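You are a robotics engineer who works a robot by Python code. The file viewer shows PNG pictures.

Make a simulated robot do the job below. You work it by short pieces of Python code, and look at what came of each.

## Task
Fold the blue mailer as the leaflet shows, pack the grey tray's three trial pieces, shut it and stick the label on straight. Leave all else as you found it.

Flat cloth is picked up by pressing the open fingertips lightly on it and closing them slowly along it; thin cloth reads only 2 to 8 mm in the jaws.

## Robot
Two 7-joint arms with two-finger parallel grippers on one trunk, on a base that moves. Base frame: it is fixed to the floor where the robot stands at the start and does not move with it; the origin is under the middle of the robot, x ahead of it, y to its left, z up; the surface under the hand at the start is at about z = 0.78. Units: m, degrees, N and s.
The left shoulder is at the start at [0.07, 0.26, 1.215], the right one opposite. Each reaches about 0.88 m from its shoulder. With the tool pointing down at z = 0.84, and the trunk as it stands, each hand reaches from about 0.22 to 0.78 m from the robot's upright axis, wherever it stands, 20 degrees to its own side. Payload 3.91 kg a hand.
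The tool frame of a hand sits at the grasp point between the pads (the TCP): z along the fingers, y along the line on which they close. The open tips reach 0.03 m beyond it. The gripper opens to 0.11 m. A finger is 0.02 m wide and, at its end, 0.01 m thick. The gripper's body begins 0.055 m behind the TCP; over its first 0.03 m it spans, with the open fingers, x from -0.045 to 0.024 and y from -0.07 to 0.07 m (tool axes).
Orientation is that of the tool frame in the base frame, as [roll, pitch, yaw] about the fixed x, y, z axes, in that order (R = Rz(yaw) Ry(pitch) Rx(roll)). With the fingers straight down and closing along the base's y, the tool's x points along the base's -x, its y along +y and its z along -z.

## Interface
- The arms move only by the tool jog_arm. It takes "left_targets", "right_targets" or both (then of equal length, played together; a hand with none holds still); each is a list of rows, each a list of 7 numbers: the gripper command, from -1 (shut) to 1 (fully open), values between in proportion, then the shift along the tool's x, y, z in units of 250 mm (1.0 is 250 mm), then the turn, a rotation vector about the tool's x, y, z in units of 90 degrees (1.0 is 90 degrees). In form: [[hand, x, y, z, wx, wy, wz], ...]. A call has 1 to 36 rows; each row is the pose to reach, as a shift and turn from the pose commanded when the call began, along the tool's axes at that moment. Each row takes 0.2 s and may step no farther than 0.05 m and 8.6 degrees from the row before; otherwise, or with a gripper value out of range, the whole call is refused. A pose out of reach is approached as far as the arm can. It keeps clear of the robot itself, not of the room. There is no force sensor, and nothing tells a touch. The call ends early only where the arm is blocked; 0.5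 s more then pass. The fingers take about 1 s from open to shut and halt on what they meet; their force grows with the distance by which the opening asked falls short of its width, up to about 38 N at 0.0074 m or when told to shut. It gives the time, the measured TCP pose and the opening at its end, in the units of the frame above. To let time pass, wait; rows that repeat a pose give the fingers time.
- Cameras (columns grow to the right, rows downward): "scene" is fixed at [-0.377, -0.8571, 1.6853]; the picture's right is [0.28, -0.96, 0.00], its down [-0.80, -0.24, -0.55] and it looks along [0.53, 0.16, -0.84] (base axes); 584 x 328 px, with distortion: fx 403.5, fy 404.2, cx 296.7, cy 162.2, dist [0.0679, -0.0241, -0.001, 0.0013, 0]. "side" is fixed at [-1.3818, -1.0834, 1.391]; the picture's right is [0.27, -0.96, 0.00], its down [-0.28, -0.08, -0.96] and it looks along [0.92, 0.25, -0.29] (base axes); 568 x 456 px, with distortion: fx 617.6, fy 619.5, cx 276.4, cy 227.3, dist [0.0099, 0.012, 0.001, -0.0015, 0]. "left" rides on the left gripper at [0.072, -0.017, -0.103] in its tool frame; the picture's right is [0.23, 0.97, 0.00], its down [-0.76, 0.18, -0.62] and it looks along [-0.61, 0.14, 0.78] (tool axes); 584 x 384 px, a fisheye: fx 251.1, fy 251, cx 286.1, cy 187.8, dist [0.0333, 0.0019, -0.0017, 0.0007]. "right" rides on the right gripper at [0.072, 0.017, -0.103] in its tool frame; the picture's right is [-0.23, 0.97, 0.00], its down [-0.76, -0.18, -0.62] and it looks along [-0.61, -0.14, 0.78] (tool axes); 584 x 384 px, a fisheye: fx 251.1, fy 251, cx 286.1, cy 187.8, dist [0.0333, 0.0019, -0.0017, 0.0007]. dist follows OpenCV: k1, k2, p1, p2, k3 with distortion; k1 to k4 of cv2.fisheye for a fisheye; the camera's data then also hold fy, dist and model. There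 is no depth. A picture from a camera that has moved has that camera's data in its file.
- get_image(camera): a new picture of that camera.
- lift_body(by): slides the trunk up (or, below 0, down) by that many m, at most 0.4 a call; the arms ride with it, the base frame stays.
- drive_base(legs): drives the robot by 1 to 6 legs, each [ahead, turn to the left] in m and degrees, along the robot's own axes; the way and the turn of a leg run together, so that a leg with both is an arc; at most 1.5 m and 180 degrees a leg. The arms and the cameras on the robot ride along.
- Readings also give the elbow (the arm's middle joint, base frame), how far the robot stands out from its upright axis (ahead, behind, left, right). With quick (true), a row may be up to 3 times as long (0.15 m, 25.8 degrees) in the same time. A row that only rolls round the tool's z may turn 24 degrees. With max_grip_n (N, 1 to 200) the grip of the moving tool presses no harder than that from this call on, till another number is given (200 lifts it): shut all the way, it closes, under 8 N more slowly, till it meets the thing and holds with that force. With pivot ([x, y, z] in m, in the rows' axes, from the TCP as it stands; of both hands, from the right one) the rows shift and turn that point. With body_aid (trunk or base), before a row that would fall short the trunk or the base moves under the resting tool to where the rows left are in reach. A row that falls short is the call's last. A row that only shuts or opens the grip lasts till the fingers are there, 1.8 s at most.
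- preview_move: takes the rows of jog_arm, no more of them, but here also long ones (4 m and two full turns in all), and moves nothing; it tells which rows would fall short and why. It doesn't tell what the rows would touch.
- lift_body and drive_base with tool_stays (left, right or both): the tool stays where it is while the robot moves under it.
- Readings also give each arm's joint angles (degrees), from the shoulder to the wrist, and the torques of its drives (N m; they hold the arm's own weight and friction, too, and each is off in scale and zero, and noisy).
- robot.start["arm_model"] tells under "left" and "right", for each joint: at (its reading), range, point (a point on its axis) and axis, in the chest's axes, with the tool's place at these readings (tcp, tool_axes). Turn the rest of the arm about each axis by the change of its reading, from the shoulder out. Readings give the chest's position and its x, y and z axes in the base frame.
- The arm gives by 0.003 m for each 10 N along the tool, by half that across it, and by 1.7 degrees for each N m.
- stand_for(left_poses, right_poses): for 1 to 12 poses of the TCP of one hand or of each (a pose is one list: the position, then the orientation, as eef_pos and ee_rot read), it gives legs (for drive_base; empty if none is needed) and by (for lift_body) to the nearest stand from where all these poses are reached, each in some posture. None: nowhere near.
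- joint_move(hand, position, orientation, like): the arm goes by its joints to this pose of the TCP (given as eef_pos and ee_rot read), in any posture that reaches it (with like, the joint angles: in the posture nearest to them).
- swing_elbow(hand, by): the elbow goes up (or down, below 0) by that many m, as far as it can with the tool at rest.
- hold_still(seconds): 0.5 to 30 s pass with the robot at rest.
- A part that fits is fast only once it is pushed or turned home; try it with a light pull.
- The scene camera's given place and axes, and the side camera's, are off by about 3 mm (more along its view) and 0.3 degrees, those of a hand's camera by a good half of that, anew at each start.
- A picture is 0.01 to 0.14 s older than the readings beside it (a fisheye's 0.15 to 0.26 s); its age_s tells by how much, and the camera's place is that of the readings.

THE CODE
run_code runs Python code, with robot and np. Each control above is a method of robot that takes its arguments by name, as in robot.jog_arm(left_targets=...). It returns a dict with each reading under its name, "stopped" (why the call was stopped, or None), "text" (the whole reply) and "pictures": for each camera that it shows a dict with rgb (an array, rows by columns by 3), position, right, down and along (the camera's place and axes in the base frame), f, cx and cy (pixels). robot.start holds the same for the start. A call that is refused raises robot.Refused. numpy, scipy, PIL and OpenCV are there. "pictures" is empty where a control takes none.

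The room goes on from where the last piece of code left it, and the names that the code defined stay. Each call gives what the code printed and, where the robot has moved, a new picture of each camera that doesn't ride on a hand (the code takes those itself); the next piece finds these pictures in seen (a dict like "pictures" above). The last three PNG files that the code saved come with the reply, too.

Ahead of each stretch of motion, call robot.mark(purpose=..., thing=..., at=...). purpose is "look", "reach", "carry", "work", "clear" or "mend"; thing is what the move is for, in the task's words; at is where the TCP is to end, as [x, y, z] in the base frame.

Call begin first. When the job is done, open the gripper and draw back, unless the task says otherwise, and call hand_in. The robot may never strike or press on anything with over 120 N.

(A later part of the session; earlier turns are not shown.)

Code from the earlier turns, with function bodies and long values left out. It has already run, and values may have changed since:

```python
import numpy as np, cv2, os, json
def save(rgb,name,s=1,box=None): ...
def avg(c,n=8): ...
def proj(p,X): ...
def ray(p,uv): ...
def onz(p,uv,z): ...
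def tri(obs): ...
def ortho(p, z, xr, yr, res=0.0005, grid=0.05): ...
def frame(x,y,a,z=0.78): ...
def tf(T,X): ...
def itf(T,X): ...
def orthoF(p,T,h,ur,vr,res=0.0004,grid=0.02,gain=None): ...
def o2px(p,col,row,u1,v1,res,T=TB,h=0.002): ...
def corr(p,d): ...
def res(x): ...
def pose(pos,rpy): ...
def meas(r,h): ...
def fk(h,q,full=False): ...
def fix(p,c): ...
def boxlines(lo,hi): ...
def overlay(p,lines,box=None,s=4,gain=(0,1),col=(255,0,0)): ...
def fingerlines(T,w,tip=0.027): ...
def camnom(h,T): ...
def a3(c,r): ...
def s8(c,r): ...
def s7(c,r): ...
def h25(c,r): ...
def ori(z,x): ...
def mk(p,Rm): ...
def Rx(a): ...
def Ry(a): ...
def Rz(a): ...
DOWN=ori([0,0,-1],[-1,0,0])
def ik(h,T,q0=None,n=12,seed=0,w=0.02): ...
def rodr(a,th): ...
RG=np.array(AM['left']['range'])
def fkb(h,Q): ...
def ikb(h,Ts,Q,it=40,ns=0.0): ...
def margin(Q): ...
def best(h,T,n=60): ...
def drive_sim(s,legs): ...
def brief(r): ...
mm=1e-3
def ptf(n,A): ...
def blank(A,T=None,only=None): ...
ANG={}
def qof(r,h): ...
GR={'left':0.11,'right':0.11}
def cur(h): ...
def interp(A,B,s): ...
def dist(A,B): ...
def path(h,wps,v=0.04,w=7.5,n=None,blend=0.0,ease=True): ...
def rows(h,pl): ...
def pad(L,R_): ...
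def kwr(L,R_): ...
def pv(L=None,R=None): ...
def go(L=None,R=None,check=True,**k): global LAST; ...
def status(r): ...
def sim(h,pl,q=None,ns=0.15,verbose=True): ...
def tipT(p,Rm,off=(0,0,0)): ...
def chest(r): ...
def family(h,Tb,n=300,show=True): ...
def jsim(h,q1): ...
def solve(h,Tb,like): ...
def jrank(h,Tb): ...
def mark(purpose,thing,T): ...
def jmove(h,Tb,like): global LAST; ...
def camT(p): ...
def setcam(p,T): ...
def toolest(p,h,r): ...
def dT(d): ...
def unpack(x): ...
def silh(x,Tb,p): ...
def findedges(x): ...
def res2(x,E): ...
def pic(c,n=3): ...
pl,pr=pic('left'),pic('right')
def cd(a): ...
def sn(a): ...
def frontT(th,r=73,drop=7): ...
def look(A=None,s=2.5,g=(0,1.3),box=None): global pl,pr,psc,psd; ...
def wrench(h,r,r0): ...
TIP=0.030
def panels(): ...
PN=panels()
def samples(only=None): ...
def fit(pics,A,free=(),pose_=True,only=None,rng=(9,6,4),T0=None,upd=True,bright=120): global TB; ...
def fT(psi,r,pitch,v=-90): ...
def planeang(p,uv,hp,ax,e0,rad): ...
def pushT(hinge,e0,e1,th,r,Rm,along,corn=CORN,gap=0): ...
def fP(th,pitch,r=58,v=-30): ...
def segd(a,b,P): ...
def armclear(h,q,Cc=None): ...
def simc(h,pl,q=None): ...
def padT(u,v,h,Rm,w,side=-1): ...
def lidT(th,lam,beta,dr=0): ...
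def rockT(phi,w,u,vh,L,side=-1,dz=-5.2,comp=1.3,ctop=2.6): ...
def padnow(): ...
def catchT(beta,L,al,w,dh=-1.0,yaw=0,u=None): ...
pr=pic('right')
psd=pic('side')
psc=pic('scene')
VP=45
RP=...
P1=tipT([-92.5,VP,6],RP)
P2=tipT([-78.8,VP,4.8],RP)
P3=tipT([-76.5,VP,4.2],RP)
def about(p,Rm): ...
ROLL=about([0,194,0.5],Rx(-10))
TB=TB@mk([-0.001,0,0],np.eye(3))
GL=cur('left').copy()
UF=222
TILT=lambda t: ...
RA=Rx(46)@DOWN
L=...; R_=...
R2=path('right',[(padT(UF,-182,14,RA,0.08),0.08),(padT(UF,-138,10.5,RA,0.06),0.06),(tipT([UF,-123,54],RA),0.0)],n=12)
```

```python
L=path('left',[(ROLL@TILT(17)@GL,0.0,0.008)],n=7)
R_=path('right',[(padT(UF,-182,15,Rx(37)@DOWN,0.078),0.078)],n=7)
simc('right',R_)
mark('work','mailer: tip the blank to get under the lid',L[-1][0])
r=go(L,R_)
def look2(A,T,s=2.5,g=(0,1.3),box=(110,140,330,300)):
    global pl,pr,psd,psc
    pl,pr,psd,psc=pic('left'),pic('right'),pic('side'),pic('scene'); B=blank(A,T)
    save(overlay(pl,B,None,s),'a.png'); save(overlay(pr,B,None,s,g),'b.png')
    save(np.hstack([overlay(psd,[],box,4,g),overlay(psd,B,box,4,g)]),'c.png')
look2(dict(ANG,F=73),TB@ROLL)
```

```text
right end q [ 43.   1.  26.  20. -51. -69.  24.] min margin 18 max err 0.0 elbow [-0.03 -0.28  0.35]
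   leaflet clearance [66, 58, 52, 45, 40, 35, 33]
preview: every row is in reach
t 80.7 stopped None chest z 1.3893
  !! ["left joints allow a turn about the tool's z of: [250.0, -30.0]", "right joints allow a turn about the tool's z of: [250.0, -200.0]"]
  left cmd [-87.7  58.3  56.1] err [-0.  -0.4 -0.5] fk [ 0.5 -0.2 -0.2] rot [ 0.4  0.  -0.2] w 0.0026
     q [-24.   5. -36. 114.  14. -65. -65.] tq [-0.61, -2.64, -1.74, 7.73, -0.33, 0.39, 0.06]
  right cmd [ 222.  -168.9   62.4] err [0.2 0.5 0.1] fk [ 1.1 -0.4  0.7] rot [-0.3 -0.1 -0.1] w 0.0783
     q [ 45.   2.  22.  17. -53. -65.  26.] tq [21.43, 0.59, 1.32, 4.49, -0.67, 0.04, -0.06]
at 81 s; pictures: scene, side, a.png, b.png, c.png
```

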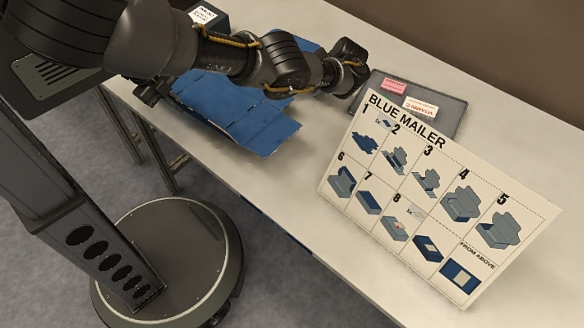

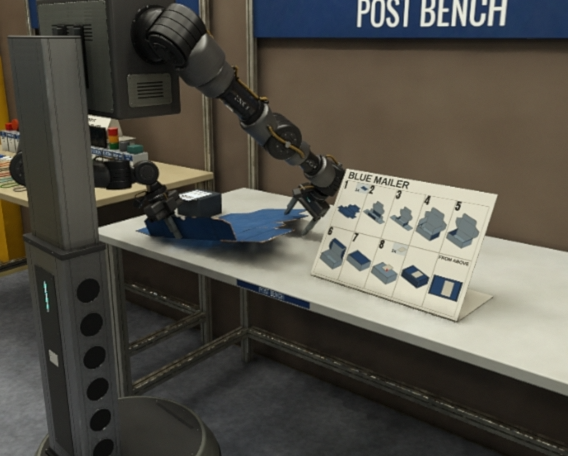

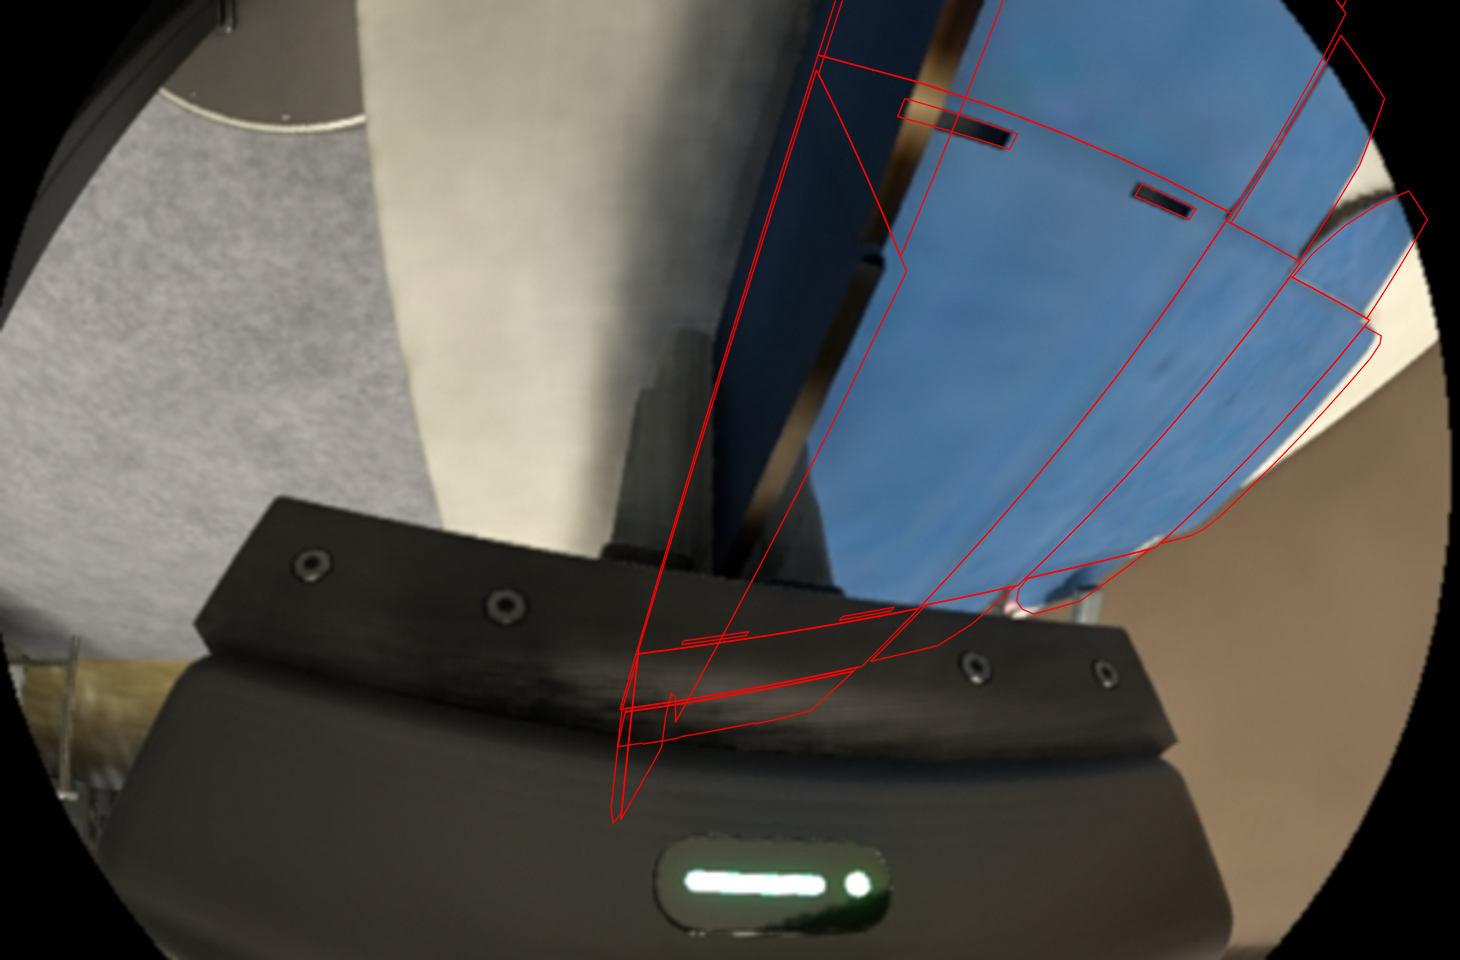

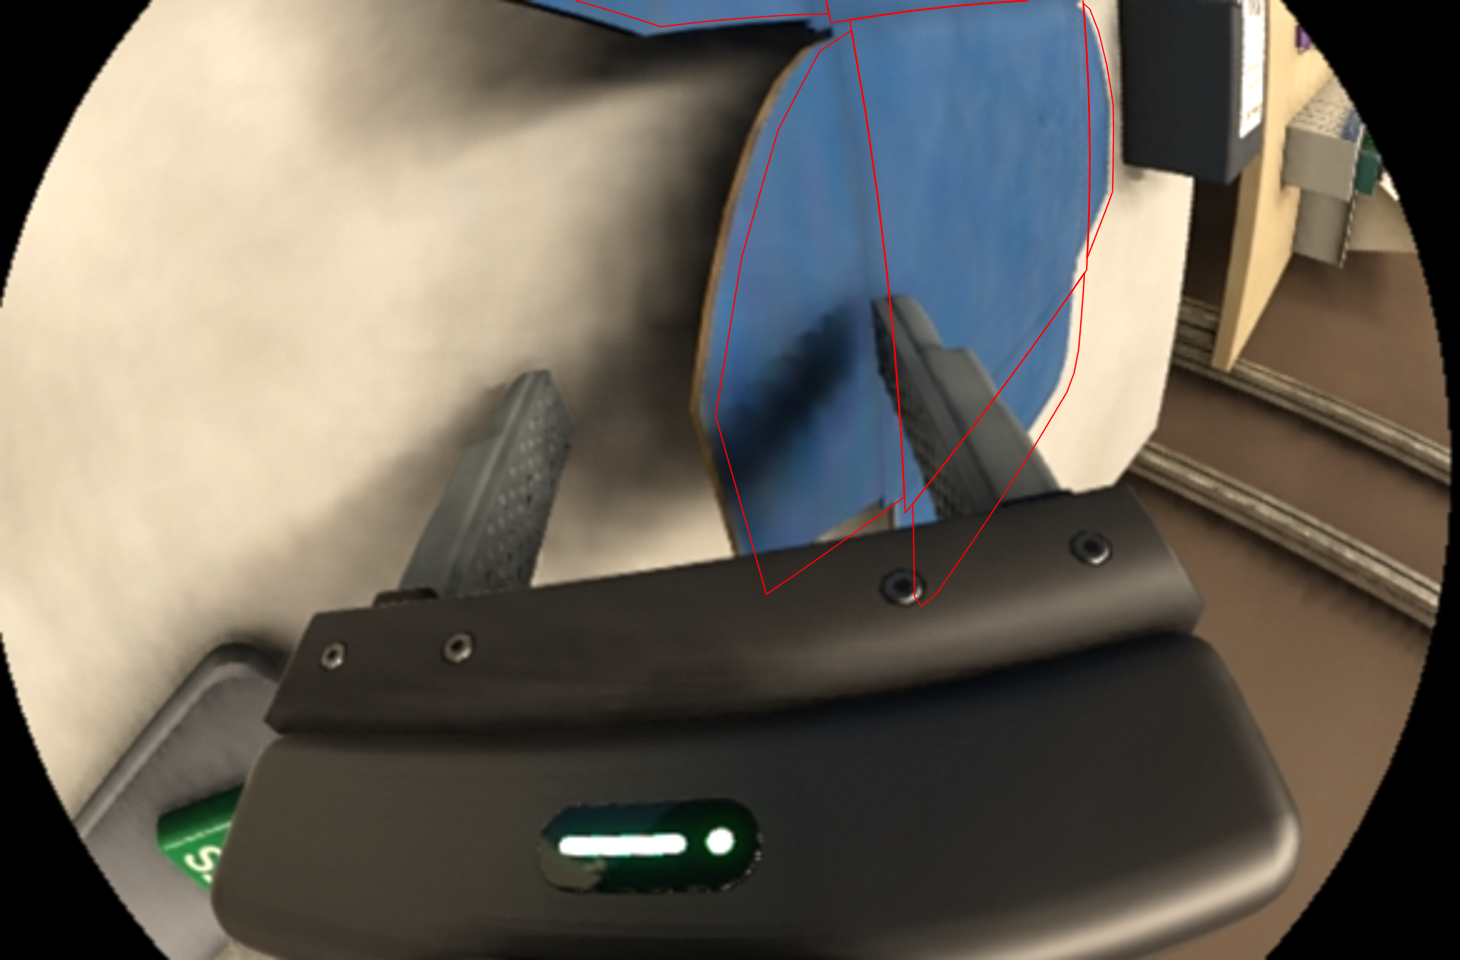

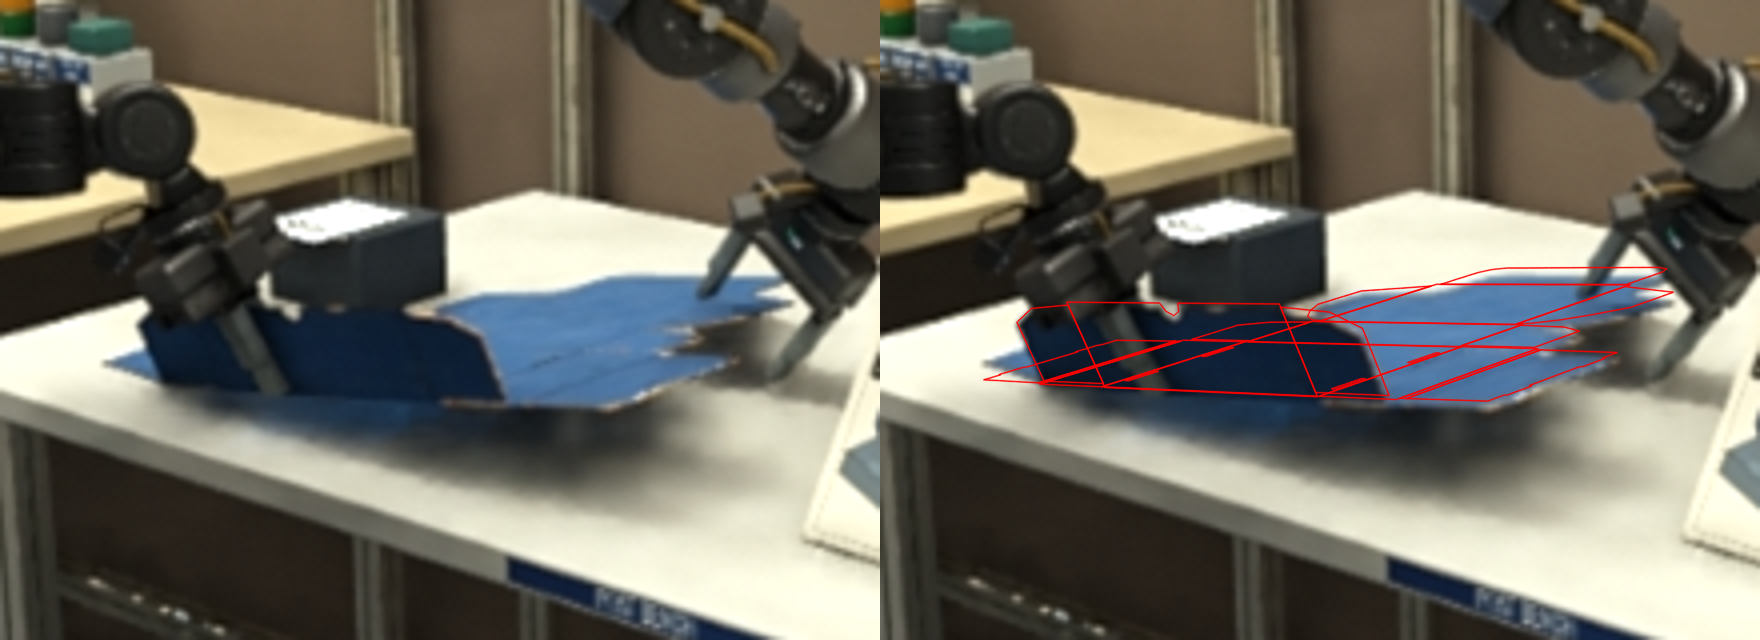

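```python
def onplane(p,uv,axis,val):
    o=itf(TB,p['position']); d=TB[:3,:3].T@ray(p,np.array(uv,float)); t=(val*mm-o[axis])/d[axis]; return ((o+t*d)*1e3).round(1)
px=lambda x,y,s=2.5:((x+.5)/s-.5,(y+.5)/s-.5)
print('corner',onplane(pr,px(701,413),0,216),onplane(pr,px(701,413),1,-170.5))
print('crease far end',onplane(pr,px(884,498),0,292),onplane(pr,px(884,498),1,-105.5))
print('crease near end',onplane(pr,px(832,36),0,154),onplane(pr,px(832,36),1,-105.5))
print('model',(tf(ROLL,np.array([[216,-175.3,2.5],[292,-109.5,2.5],[154,-109.5,2.5]])*mm)*1e3).round(1))
```

```text
corner [ 216.  -170.5   63.4] [ 216.  -170.5   63.4]
crease far end [ 292.  -109.2   50.5] [ 296.9 -105.5   46.9]
crease near end [ 154.  -123.3   67.1] [ 154.8 -105.5   50. ]
model [[ 216.  -169.3   66.6]
 [ 292.  -104.5   55.2]
 [ 154.  -104.5   55.2]]
at 81 s; pictures: none, as the robot has not moved
```

```python
RA=Rx(46)@DOWN
A1=padT(UF,-139,23,RA,0.056); A2=padT(UF,-132.5,42,RA,0.028); A3=tipT([UF,-120,62.5],RA)
R_=path('right',[(A1,0.056,0.014)],n=5)
R_+=[(interp(A1,A2,.5),0.042),(A2,0.028),(interp(A2,A3,.5),0.014),(A3,0.002),(A3,0.0),(A3,0.0)]
simc('right',R_)
mark('reach','mailer lid, by its right flap',A3)
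r=go(None,R_)
look2(dict(ANG,F=73,dR=34),TB@ROLL@about([-76.5,0,2],Ry(1.0)))
```

```text
right end q [ 43.  -3.  41.  22. -52. -77.  18.] min margin 16 max err 0.0 elbow [-0.03 -0.26  0.35]
   leaflet clearance [33, 37, 41, 45, 48, 45, 42, 42, 41, 40, 40]
preview: every row is in reach
t 83.4 stopped None chest z 1.3895
  !! ["right joints allow a turn about the tool's z of: [250.0, -190.0]"]
  left cmd [-87.7  58.3  56.1] err [-0.7 -1.5  0.7] fk [ 1.1 -1.7  0.3] rot [ 0.1 -0.1 -0.1] w 0.0026
     q [-24.   5. -36. 114.  13. -65. -64.] tq [-2.13, -1.46, -1.49, 6.78, -0.12, -0.18, 0.01]
  right cmd [ 222.  -141.6   83.3] err [-0.5  0.8  0.1] fk [0.1 0.6 0. ] rot [ 0.5  0.1 -0.4] w 0.0019
     q [ 44.  -2.  39.  19. -53. -74.  20.] tq [22.82, 2.73, 0.75, 4.57, -0.71, 0.14, -0.27]
at 83 s; pictures: scene, side, a.png, b.png, c.png
```

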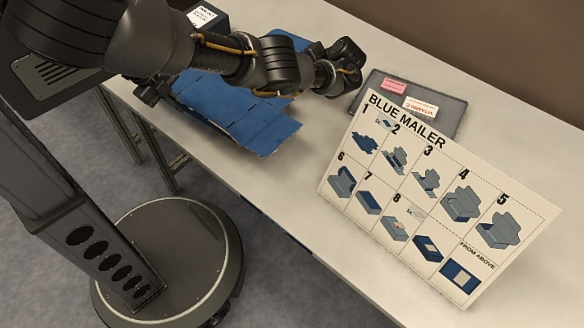

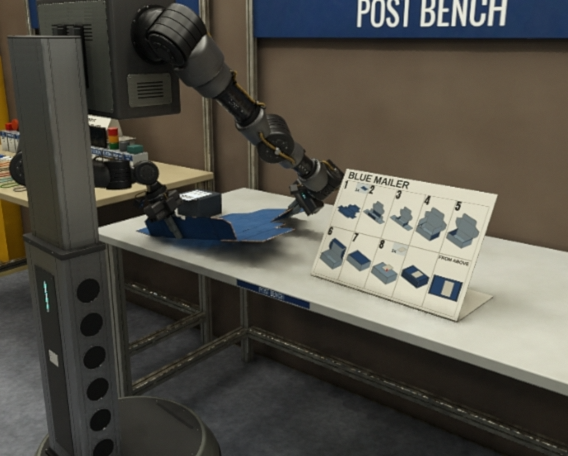

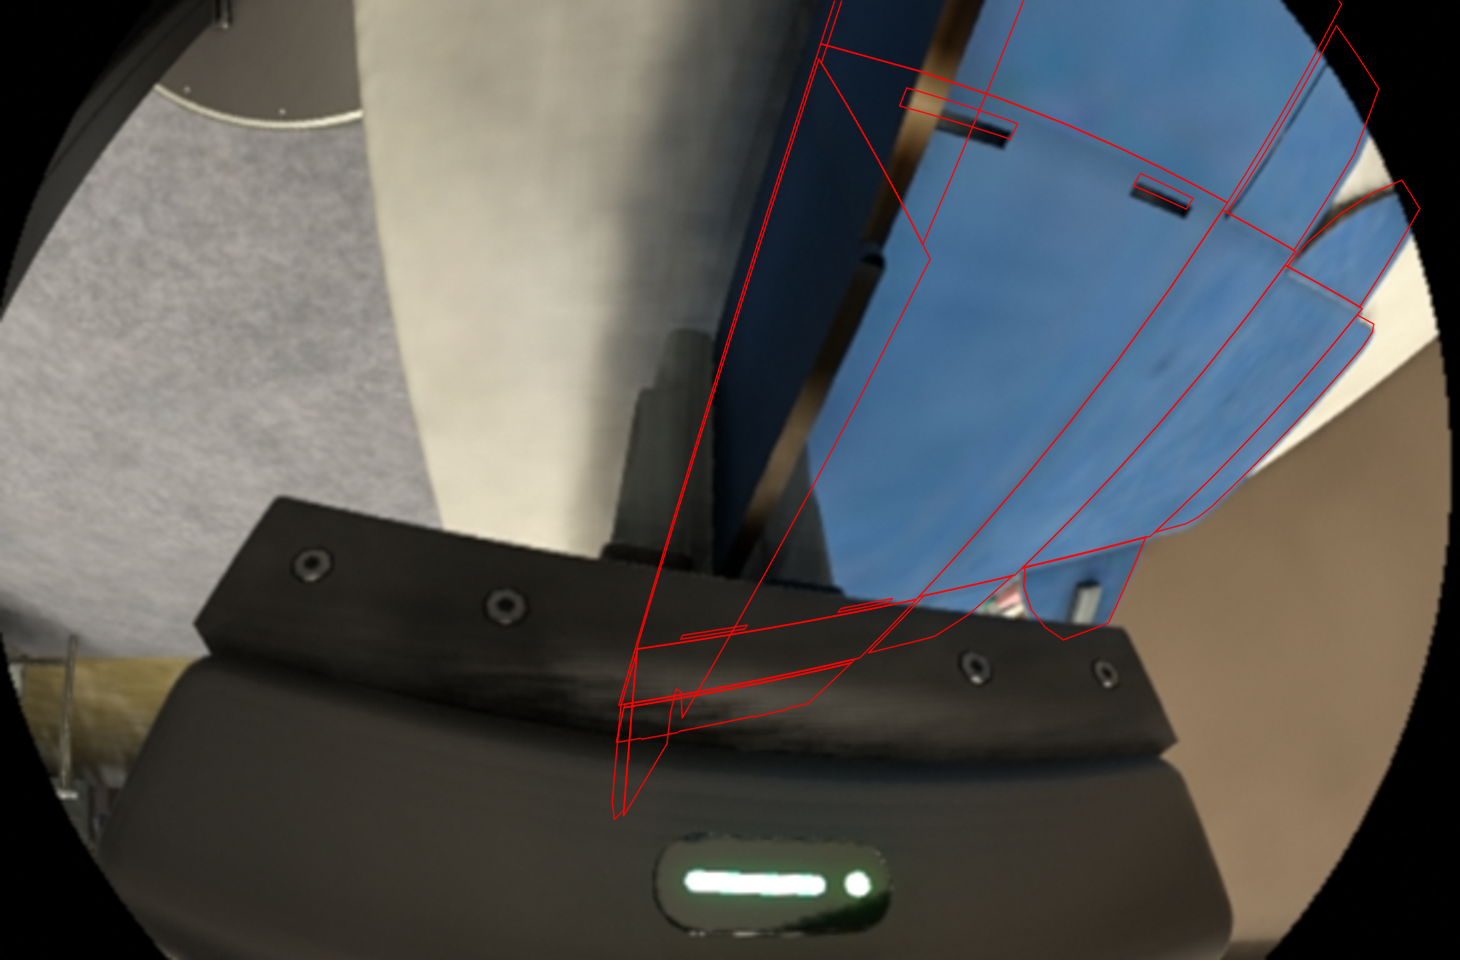

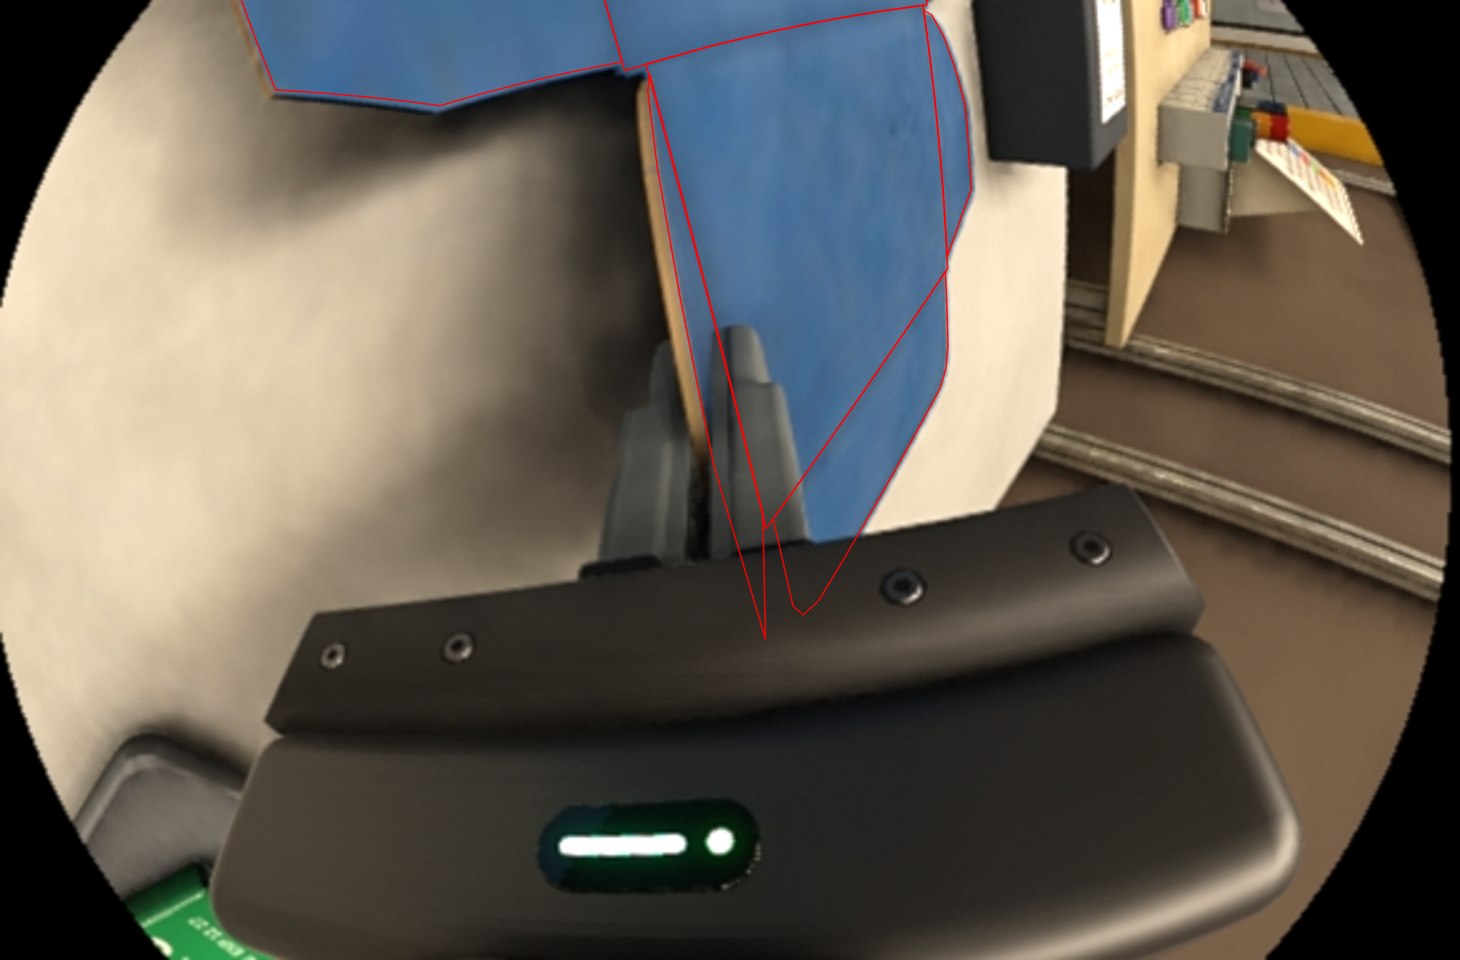

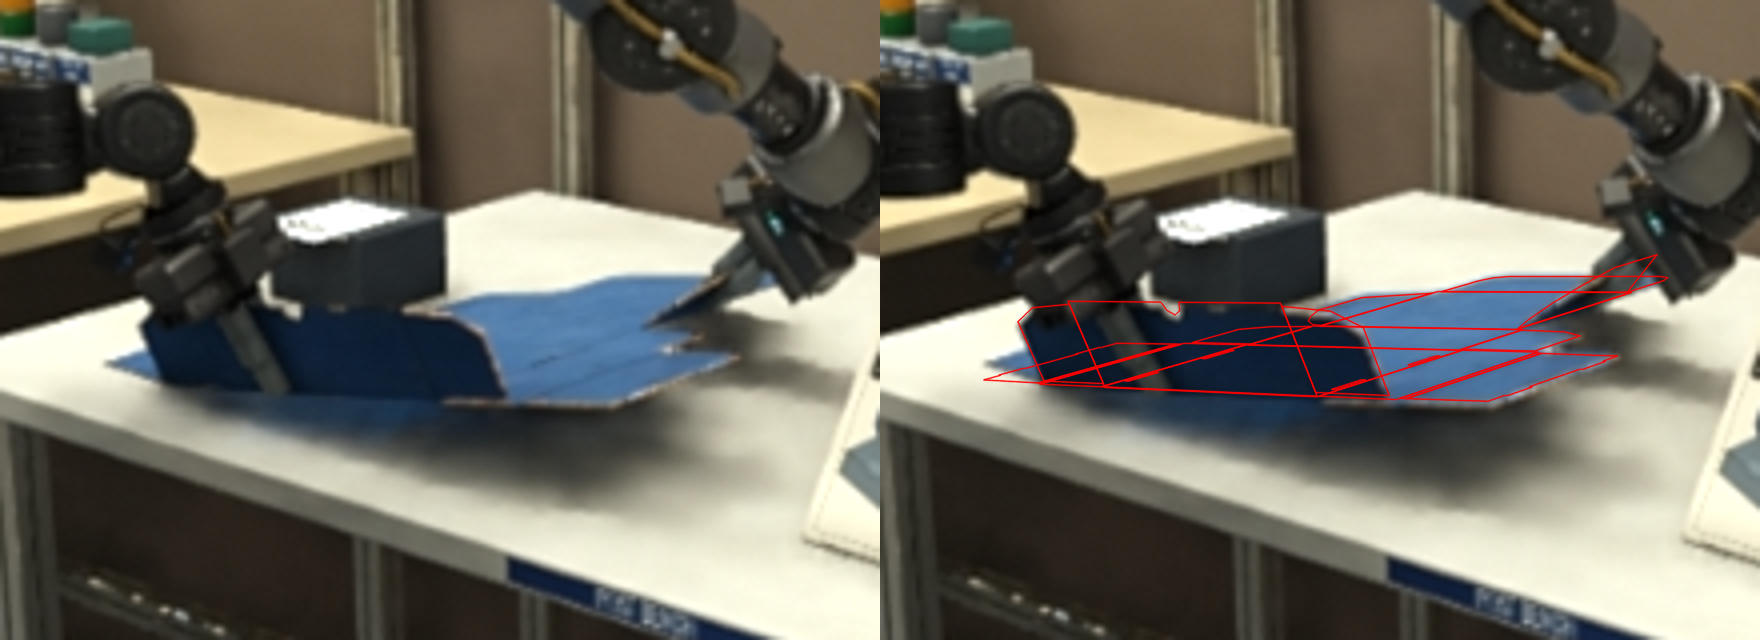

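```python
for n in PN:
    par,o,hp,ax=PN[n]
    if hp is not None: hp[2]=0.0022
DROOP=about([-76.5,0,2],Ry(1.0))
GF=np.linalg.inv(ROLL@DROOP@ptf('dR',{'dR':34}))@cur('right')
print('grip in flap frame: tip',(tf(GF,np.array([0,0,TIP]))*1e3).round(1),'z',GF[:3,2].round(3),'y',GF[:3,1].round(3))
def boxpts(lo,hi,st=6):
    g=[np.linspace(a,b,max(2,int(np.ceil((b-a)/st))+1)) for a,b in zip(lo,hi)]
    P=np.stack(np.meshgrid(*g,indexing='ij'),-1).reshape(-1,3); on=((P==np.array(lo))|(P==np.array(hi))).any(1); return P[on]
def handpts(h,w):
    """surface points (m) of the hand in its tool frame, by part"""
    w=w*1000/2; sy=-17 if h=='left' else 17; D={}
    for s,nm in((1,'f+'),(-1,'f-')):
        P=np.vstack([boxpts((-10,w,2),(10,w+9.5,30),3.2),boxpts((-10,w,-55),(10,w+14,2),4)]); P[:,1]*=s; D[nm]=P*mm
    yb=max(52,w+15)
    D['body']=np.vstack([boxpts((-45,-52,-100),(24,52,-54),8),boxpts((-15,-yb,-72),(15,yb,-54),8)])*mm
    D['cam']=boxpts((24,sy-24,-128),(95,sy+24,-86),8)*mm
    a=np.linspace(0,2*np.pi,20,endpoint=False); D['wrist']=np.array([[r*np.cos(t),r*np.sin(t),z] for z,r in[(-110,40),(-125,40),(-140,38),(-155,36),(-170,40),(-185,50),(-200,55),(-215,55),(-230,55),(-245,45)] for t in a])*mm
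    return D
from matplotlib.path import Path as _P
```

```text
grip in flap frame: tip [ 221.9 -128.8    1.3] z [0.01 1.   0.  ] y [-0.014  0.     1.   ]
Traceback (most recent call last):
  File "code57", line 20, in <module>
    from matplotlib.path import Path as _P
ModuleNotFoundError: No module named 'matplotlib'
at 83 s; pictures: none, as the robot has not moved
```

```python
def polyd(P,o):
    """signed 2D distance of points to closed polygon o (negative inside)"""
    a=o[:-1,:2]; b=o[1:,:2]; ab=b-a; ap=P[:,None,:2]-a[None]
    t=np.clip((ap*ab).sum(-1)/(ab*ab).sum(-1),0,1); d=np.linalg.norm(ap-t[...,None]*ab,axis=-1).min(1)
    y=P[:,None,1]; x=P[:,None,0]; c=((a[:,1]>y)!=(b[:,1]>y))&(x<(ab[:,0]*(y-a[:,1])/(ab[:,1]+1e-12)+a[:,0]))
    return np.where(c.sum(1)%2==1,-d,d)
PANELS=[n for n in PN if not n.startswith('slot')]
def pand(P,n,A,T0=np.eye(4)):
    Q=itf(T0@ptf(n,A),P); d2=polyd(Q,PN[n][1]); dz=np.abs(Q[:,2]-0.0015)-0.0012
    return np.where((d2<0)&(dz<0),np.maximum(d2,dz),np.hypot(np.maximum(d2,0),np.maximum(dz,0)))
def clear(h,T,w,A,T0=np.eye(4),lim=15,skip=()):
    D=handpts(h,w); out=[]
    for part,P in D.items():
        X=tf(T,P)
        if X[:,2].min()*1e3<lim: out.append((part,'table',round(X[:,2].min()*1e3,1)))
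        for n in PANELS:
            if n in skip: continue
            d=pand(X,n,A,T0).min()*1e3
            if d<lim: out.append((part,n,round(d,1)))
    return ' '.join('%s/%s:%g'%o for o in out)
from scipy.spatial import cKDTree
def handgap(TL,wl,TR,wr):
    a=np.vstack([tf(TL,P) for P in handpts('left',wl).values()]); b=np.vstack([tf(TR,P) for P in handpts('right',wr).values()])
    return round(cKDTree(a).query(b)[0].min()*1e3)
def lidG(th,lam,beta,T0=np.eye(4)): return T0@ptf('dR',{'B':th,'lid':lam,'dR':beta})@GF
UP=lambda d:mk([0,0,d*mm],np.eye(3))
def state(s,th,lam,beta,tilt):
    Tr=about([0,194,0.5],Rx(-10*s)); Tl=UP((1-s)*max(0,12*sn(tilt)-3.0))@Tr@TILT(tilt)@GL
    return Tl,lidG(th,lam,beta,Tr@about([-76.5,0,2],Ry(1.0*s)))
KEY=np.array([[1,0,0,34,17],[.8,5,0,37,17],[.55,12,0,40,17],[.3,20,0,42,18],[.1,29,0,42,19],[0,39,0,41,20],[0,60,0,38,22],[0,90,0,28,25],[0,105,-1,23,25],[0,120,-3,18,25],[0,133,-5,15,25]])
def keyrows(K,step=6.5):
    out=[]
    for a,b in zip(K[:-1],K[1:]):
        n=max(1,int(np.ceil(abs(b[1]-a[1])/step)))
        out+=[a+(b-a)*(i+1)/n for i in range(n)]
    return out
S=keyrows(KEY); L=[(state(*s)[0],0.0) for s in S]; R_=[(state(*s)[1],0.0) for s in S]
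print(len(S)); pv(L,R_); sim('left',L); simc('right',R_)
for s in (S[-6],S[-3],S[-1]):
    A=dict(F=90-s[4],B=s[1],lid=s[2],dR=s[3]); Tl,Tr=state(*s)
    print(s,'L',clear('left',Tl,.0026,A,lim=40,skip=('F','base','eFL','oL')),'| R',clear('right',Tr,.002,A,lim=30,skip=('dR','lid')),'gap',handgap(Tl,0,Tr,0))
```

```text
26
preview: every row is in reach
left end q [-12.   9. -65. 104.  57. -58. -80.] min margin 26 max err 0.0 elbow [-0.32  0.32  0.24]
right end q [ 13.  34. -53.  65. -46.  62. -43.] min margin 0 max err 0.1 elbow [-0.23 -0.43  0.29]
   leaflet clearance [32, 27, 23, 18, 15, 10, 6, 8, 4, 11, 22, 35, 47, 53, 52, 50, 48, 46, 44, 42, 39, 37, 34, 31, 29, 27]
[  0. 105.  -1.  23.  25.] L f+/table:4.2 f-/table:-1 | R cam/table:23.4 cam/sR:29.8 cam/iR:20.7 gap 172
[  0. 120.  -3.  18.  25.] L f+/table:4.2 f-/table:-1 | R cam/table:1.9 cam/oR:29.8 cam/sR:23.9 cam/iR:-0.8 gap 155
[  0. 133.  -5.  15.  25.] L f+/table:4.2 f-/table:-1 body/lid:32.5 body/tuck:32.7 body/dL:39.5 wrist/tuck:17.1 | R body/eFR:25.4 cam/table:-15.2 cam/sR:27.4 cam/iR:-1.1 wrist/table:12.3 gap 146
at 83 s; pictures: scene, side
```

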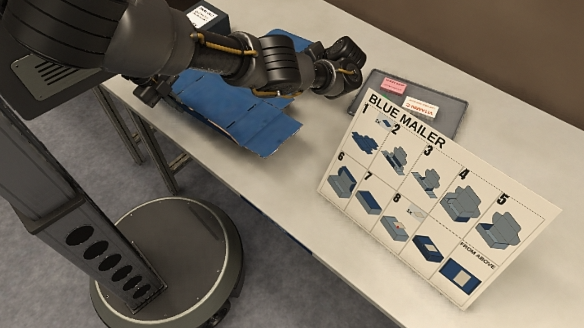

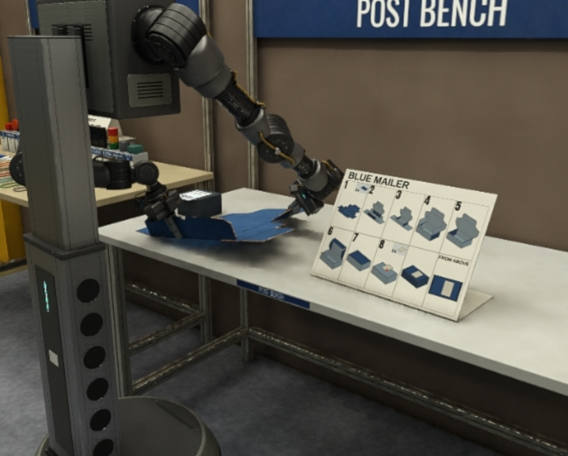

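```python
def state(s,th,lam,beta,tilt,dr=0):
    Tr=about([0,194,0.5],Rx(-10*s)); Tl=UP((1-s)*max(0,12*sn(tilt)-3.0))@Tr@TILT(tilt)@GL
    return Tl,lidG(th,lam,beta,Tr@about([-76.5,0,2],Ry(dr))),Tr
def trial(KEY,show=(-6,-3,-1)):
    S=keyrows(np.array(KEY,float)); L=[(state(*s)[0],0.0) for s in S]; R_=[(state(*s)[1],0.0) for s in S]
    print(len(S)); pv(L,R_); sim('left',L); o=sim('right',R_); simc('right',R_)
    print('margins',[int(margin(a[0])) for a in o])
    for i in show:
        s=S[i]; A=dict(F=90-s[4],B=s[1],lid=s[2],dR=s[3]); Tl,Tr,T0=state(*s)
        print(s,'L',clear('left',Tl,.0026,A,T0,lim=30,skip=('F','base','eFL','oL')),'| R',clear('right',Tr,.002,A,T0,lim=30,skip=('dR','lid')))
    return S,L,R_
trial([[1,0,0,34,17,1],[1,12,0,40,17,.5],[1,30,0,42,19,0],[1,60,0,36,22,0],[1,90,0,22,25,0],[1,105,-1,14,25,0],[1,120,-3,7,25,0],[1,133,-5,2,25,0]]);
trial([[1,0,0,34,17,1],[1,12,0,40,17,.5],[1,30,0,42,19,0],[1,60,0,36,22,0],[1,90,0,26,25,0],[1,105,-1,20,25,0],[1,120,-3,14,25,0],[1,133,-5,10,25,0]]);
print(RG)
```

```text
23
preview: every row is in reach
left end q [-15.  17. -60. 112.  35. -56. -59.] min margin 29 max err 0.0 elbow [-0.32  0.38  0.25]
right end q [  47.  -23.  113.  104.  -28. -115. -172.] min margin 0 max err 356.7 elbow [-0.04 -0.14  0.35]
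right end q [  47.  -23.  113.  104.  -28. -115. -172.] min margin 0 max err 356.7 elbow [-0.04 -0.14  0.35]
   leaflet clearance [33, 36, 41, 57, 6, 20, 38, 55, 75, 77, 77, 76, 68, 58, 49, 42, 37, 34, 33, 32, 32, 32, 32]
margins [14, 4, 0, 0, 0, 0, 0, 0, 0, 0, 0, 0, 0, 0, 0, 0, 0, 0, 0, 0, 0, 0, 0]
[  1. 105.  -1.  14.  25.   0.] L f+/table:26.1 f-/table:21.1 | R cam/iR:26.6
[  1. 120.  -3.   7.  25.   0.] L f+/table:26.1 f-/table:21.1 | R cam/iR:13.9
[  1. 133.  -5.   2.  25.   0.] L f+/table:26.1 f-/table:21.1 wrist/tuck:16.6 | R cam/iR:6.1
23
preview: every row is in reach
left end q [-15.  17. -60. 112.  35. -56. -59.] min margin 29 max err 0.0 elbow [-0.32  0.38  0.25]
right end q [  49.  -23.  124.  100.  -30. -115. -172.] min margin 0 max err 327.8 elbow [-0.04 -0.14  0.36]
right end q [  49.  -23.  124.  100.  -30. -115. -172.] min margin 0 max err 327.8 elbow [-0.04 -0.14  0.36]
   leaflet clearance [33, 36, 41, 57, 6, 20, 38, 55, 75, 77, 78, 81, 79, 73, 66, 59, 54, 51, 49, 47, 44, 45, 54]
margins [14, 4, 0, 0, 0, 0, 0, 0, 0, 0, 0, 0, 0, 0, 0, 0, 0, 0, 0, 0, 0, 0, 0]
[  1. 105.  -1.  20.  25.   0.] L f+/table:26.1 f-/table:21.1 | R cam/iR:22.6
[  1. 120.  -3.  14.  25.   0.] L f+/table:26.1 f-/table:21.1 | R cam/sR:29.9 cam/iR:4.2
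[  1. 133.  -5.  10.  25.   0.] L f+/table:26.1 f-/table:21.1 wrist/tuck:16.6 | R cam/iR:-1.1
[[ -66.  170.]
 [ -23.  147.]
 [-147.  147.]
 [   2.  144.]
 [ -84.   84.]
 [-115.  115.]
 [-172.  172.]]
at 83 s; pictures: scene, side
```

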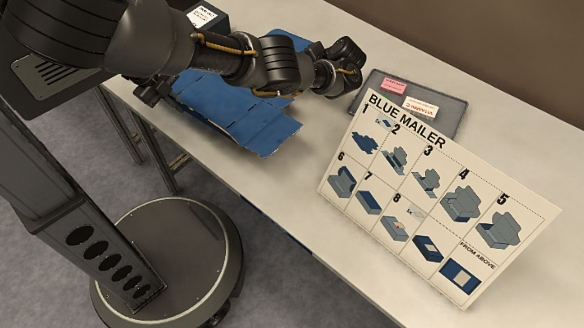

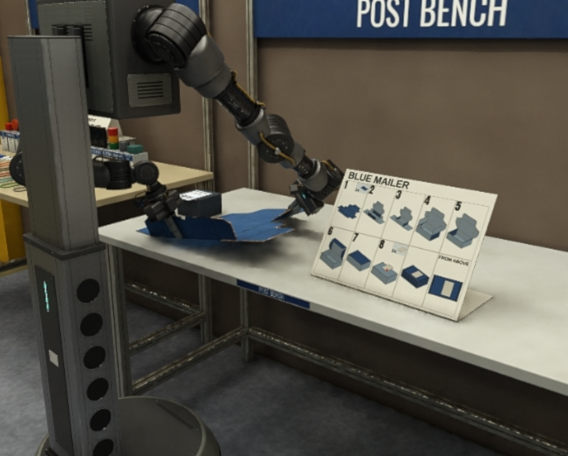

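```python
K=np.array([[1,0,0,34,17,1],[1,12,0,40,17,.5],[1,30,0,42,19,0],[1,60,0,36,22,0],[1,90,0,22,25,0],[1,105,-1,14,25,0],[1,120,-3,7,25,0],[1,133,-5,2,25,0]],float)
for s in K:
    Q=family('right',state(*s)[1],n=200,show=False); print(s)
    for q in Q:
        if q[2]<100: print('    ',q.round(0),round(armclear('right',q)*1e3))
```

```text
[ 1.  0.  0. 34. 17.  1.]
     [  68.   12. -145.   42.   18.   44.  164.] 52
     [  67.   14. -132.   44.    0.   44.  150.] 59
     [  63.   15. -113.   41.  -25.   43.  128.] 70
     [ 60.  11. -97.  30. -45.  41. 108.] 77
     [ 59.   4. -94.  14. -54.  45.  96.] 86
     [ 50.   4.  26.   2. -52. -59.  21.] 35
     [ 43.  -2.  39.  20. -52. -75.  20.] 38
     [ 43. -16.  46.  41.  22. -92. -50.] 106
     [ 41. -16.  47.  44.   5. -93. -35.] 93
     [ 46. -15.  48.  35.  37. -88. -64.] 106
     [ 41.  -9.  49.  34. -40. -87.   5.] 53
     [ 40. -15.  49.  43. -15. -92. -18.] 77
     [ 58.  -3.  74.   2.  53. -59. -83.] 100
[ 1.  12.   0.  40.  17.   0.5]
     [  79.   16. -147.   68.   11.   20.  151.] 73
     [  74.   21. -129.   69.   -6.   20.  137.] 73
     [  67.   24. -109.   67.  -24.   18.  124.] 71
     [ 59.  25. -90.  64. -39.  13. 111.] 67
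     [ 53.  24. -74.  61. -50.   7. 101.] 60
     [ 47.  20. -56.  57. -61.  -2.  91.] 50
     [ 43.  17. -40.  54. -68. -12.  82.] 40
     [ 39.  12. -23.  50. -75. -25.  73.] 33
     [ 37.   6.  -6.  47. -79. -39.  65.] 34
     [ 36.  -1.  16.  45. -82. -58.  54.] 32
     [ 38. -23.  35.  60.  53. -95. -81.] 108
     [ 36.  -9.  38.  47. -79. -78.  40.] 36
     [ 43. -22.  39.  54.  69. -90. -98.] 114
     [ 36. -15.  50.  53. -70. -90.  24.] 53
     [ 34. -23.  51.  64. -39. -96.  -6.] 91
     [ 35. -20.  53.  60. -54. -94.   7.] 74
     [  62.  -21.   90.   46.   81.  -50. -134.] 114
[ 1. 30.  0. 42. 19.  0.]
     [  84.   22. -147.   90.   15.   -4.  132.] 73
     [  78.   28. -132.   90.    3.   -3.  124.] 70
     [  70.   33. -114.   90.  -10.   -3.  115.] 65
     [  62.   35. -100.   89.  -19.   -4.  109.] 62
     [ 55.  35. -86.  89. -29.  -7. 102.] 57
     [ 47.  34. -71.  88. -38. -10.  96.] 52
     [ 40.  31. -56.  86. -47. -14.  89.] 46
     [ 33.  26. -42.  85. -56. -19.  83.] 40
     [ 28.  19. -26.  83. -66. -26.  75.] 35
     [ 24.   8.  -6.  80. -78. -38.  66.] 34
[ 1. 60.  0. 36. 22.  0.]
     [  77.   32. -147.  104.   40.  -12.   88.] 71
     [  64.   41. -122.  105.   21.   -9.   79.] 76
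     [  56.   44. -107.  105.   11.   -8.   75.] 78
     [ 47.  45. -92. 105.   2.  -7.  71.] 79
     [ 37.  44. -77. 105.  -8.  -7.  67.] 79
     [ 29.  42. -63. 105. -17.  -8.  62.] 80
     [ 21.  38. -48. 104. -28. -10.  58.] 79
     [ 13.  30. -30. 103. -42. -12.  52.] 78
     [  9.  22. -16. 102. -55. -16.  46.] 76
     [  7.  12.  -2. 100. -69. -22.  41.] 74
     [  8.   1.  13.  98. -82. -29.  36.] 71
[ 1. 90.  0. 22. 25.  0.]
     [  67.   36. -147.  100.   53.   12.   55.] 79
     [  58.   43. -127.  101.   36.   16.   48.] 85
     [  49.   47. -111.  102.   23.   18.   44.] 87
     [ 41.  49. -97. 102.  13.  19.  40.] 89
     [ 32.  49. -81. 103.   1.  19.  35.] 89
     [ 23.  47. -66. 102. -10.  19.  31.] 89
     [ 16.  43. -51. 102. -22.  18.  26.] 88
     [  8.  37. -34. 101. -37.  16.  21.] 86
     [  3.  25. -13.  99. -59.  10.  13.] 80
     [  2.  15.   1.  96. -75.   4.   8.] 75
[  1. 105.  -1.  14.  25.   0.]
     [  65.   36. -147.   96.   52.   23.   42.] 74
     [  59.   42. -132.   98.   38.   27.   36.] 79
     [  51.   47. -114.   99.   23.   29.   30.] 82
     [ 42.  49. -99.  99.  10.  30.  25.] 83
     [ 34.  49. -84.  99.  -1.  30.  20.] 82
     [ 25.  48. -69.  99. -14.  30.  15.] 80
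     [ 17.  44. -53.  99. -27.  29.  10.] 78
     [ 11.  39. -39.  97. -41.  26.   5.] 76
     [  5.  28. -17.  95. -64.  20.  -4.] 70
     [  4.  20.  -4.  92. -78.  13.  -9.] 64
[  1. 120.  -3.   7.  25.   0.]
     [  64.   37. -147.   94.   48.   31.   28.] 72
     [  59.   42. -133.   96.   34.   34.   22.] 76
     [  53.   46. -119.   97.   20.   36.   16.] 78
     [  45.   48. -104.   97.    7.   36.   11.] 77
     [ 35.  49. -87.  97.  -7.  36.   4.] 75
     [ 28.  48. -73.  97. -19.  36.  -1.] 73
     [ 20.  45. -57.  96. -33.  34.  -7.] 71
     [ 13.  40. -43.  95. -47.  31. -12.] 69
     [  9.  34. -28.  93. -61.  27. -18.] 64
     [  6.  27. -15.  90. -75.  21. -23.] 58
[  1. 133.  -5.   2.  25.   0.]
     [  64.   37. -147.   94.   43.   34.   14.] 73
     [  56.   44. -127.   96.   22.   37.    5.] 76
     [  47.   48. -107.   96.    4.   38.   -3.] 76
     [ 38.  49. -92.  96. -10.  38.  -9.] 74
     [ 30.  48. -77.  96. -22.  37. -14.] 72
     [ 21.  45. -60.  95. -37.  35. -21.] 69
     [ 15.  41. -45.  93. -51.  32. -27.] 65
     [ 10.  35. -30.  90. -66.  27. -33.] 59
     [  7.  27. -16.  87. -81.  20. -38.] 53
at 83 s; pictures: none, as the robot has not moved
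```

```python
K=[[1,0,0,34,17,1],[1,4,0,36,17,.8],[1,12,0,40,17,.5],[1,30,0,42,19,0],[1,60,0,36,22,0],[1,90,0,21,25,0],[1,108,-1,11,25,0],[1,112,-1.5,9,25,0]]
S=keyrows(np.array(K,float),6.1); L=[(state(*s)[0],0.0) for s in S]; R_=[(state(*s)[1],0.0) for s in S]
mark('work','mailer back wall and lid: fold up',R_[-1][0])
r=go(L,R_)
s=S[-1]; look2(dict(F=90-s[4],B=s[1],lid=s[2],dR=s[3]),TB@state(*s)[2],box=(110,100,330,300))
```

```text
preview: every row is in reach
t 88.3 stopped None chest z 1.3896
  !! ["left joints allow a turn about the tool's z of: [190.0, -60.0]", "right joints allow a turn about the tool's z of: [190.0, -170.0]"]
  left cmd [-91.6  58.   54.3] err [-2.1 -0.1 -0.3] fk [-0.  -0.3 -0.3] rot [ 0.4  0.1 -0.8] w 0.0026
     q [-26.   7. -41. 113.  25. -54. -73.] tq [-0.02, -3.03, -1.29, 8.48, 0.08, 1.11, 0.34]
  right cmd [  17.5 -129.6  194.1] err [ 0.4 -1.   0.5] fk [ 0.1 -1.5  1.3] rot [ 0.4 -0.4 -0.3] w 0.0019
     q [  7.  29. -19.  92. -68.  23. -13.] tq [8.42, 8.29, 4.84, 4.99, -0.19, 0.36, 0.11]
at 88 s; pictures: scene, side, a.png, b.png, c.png
```

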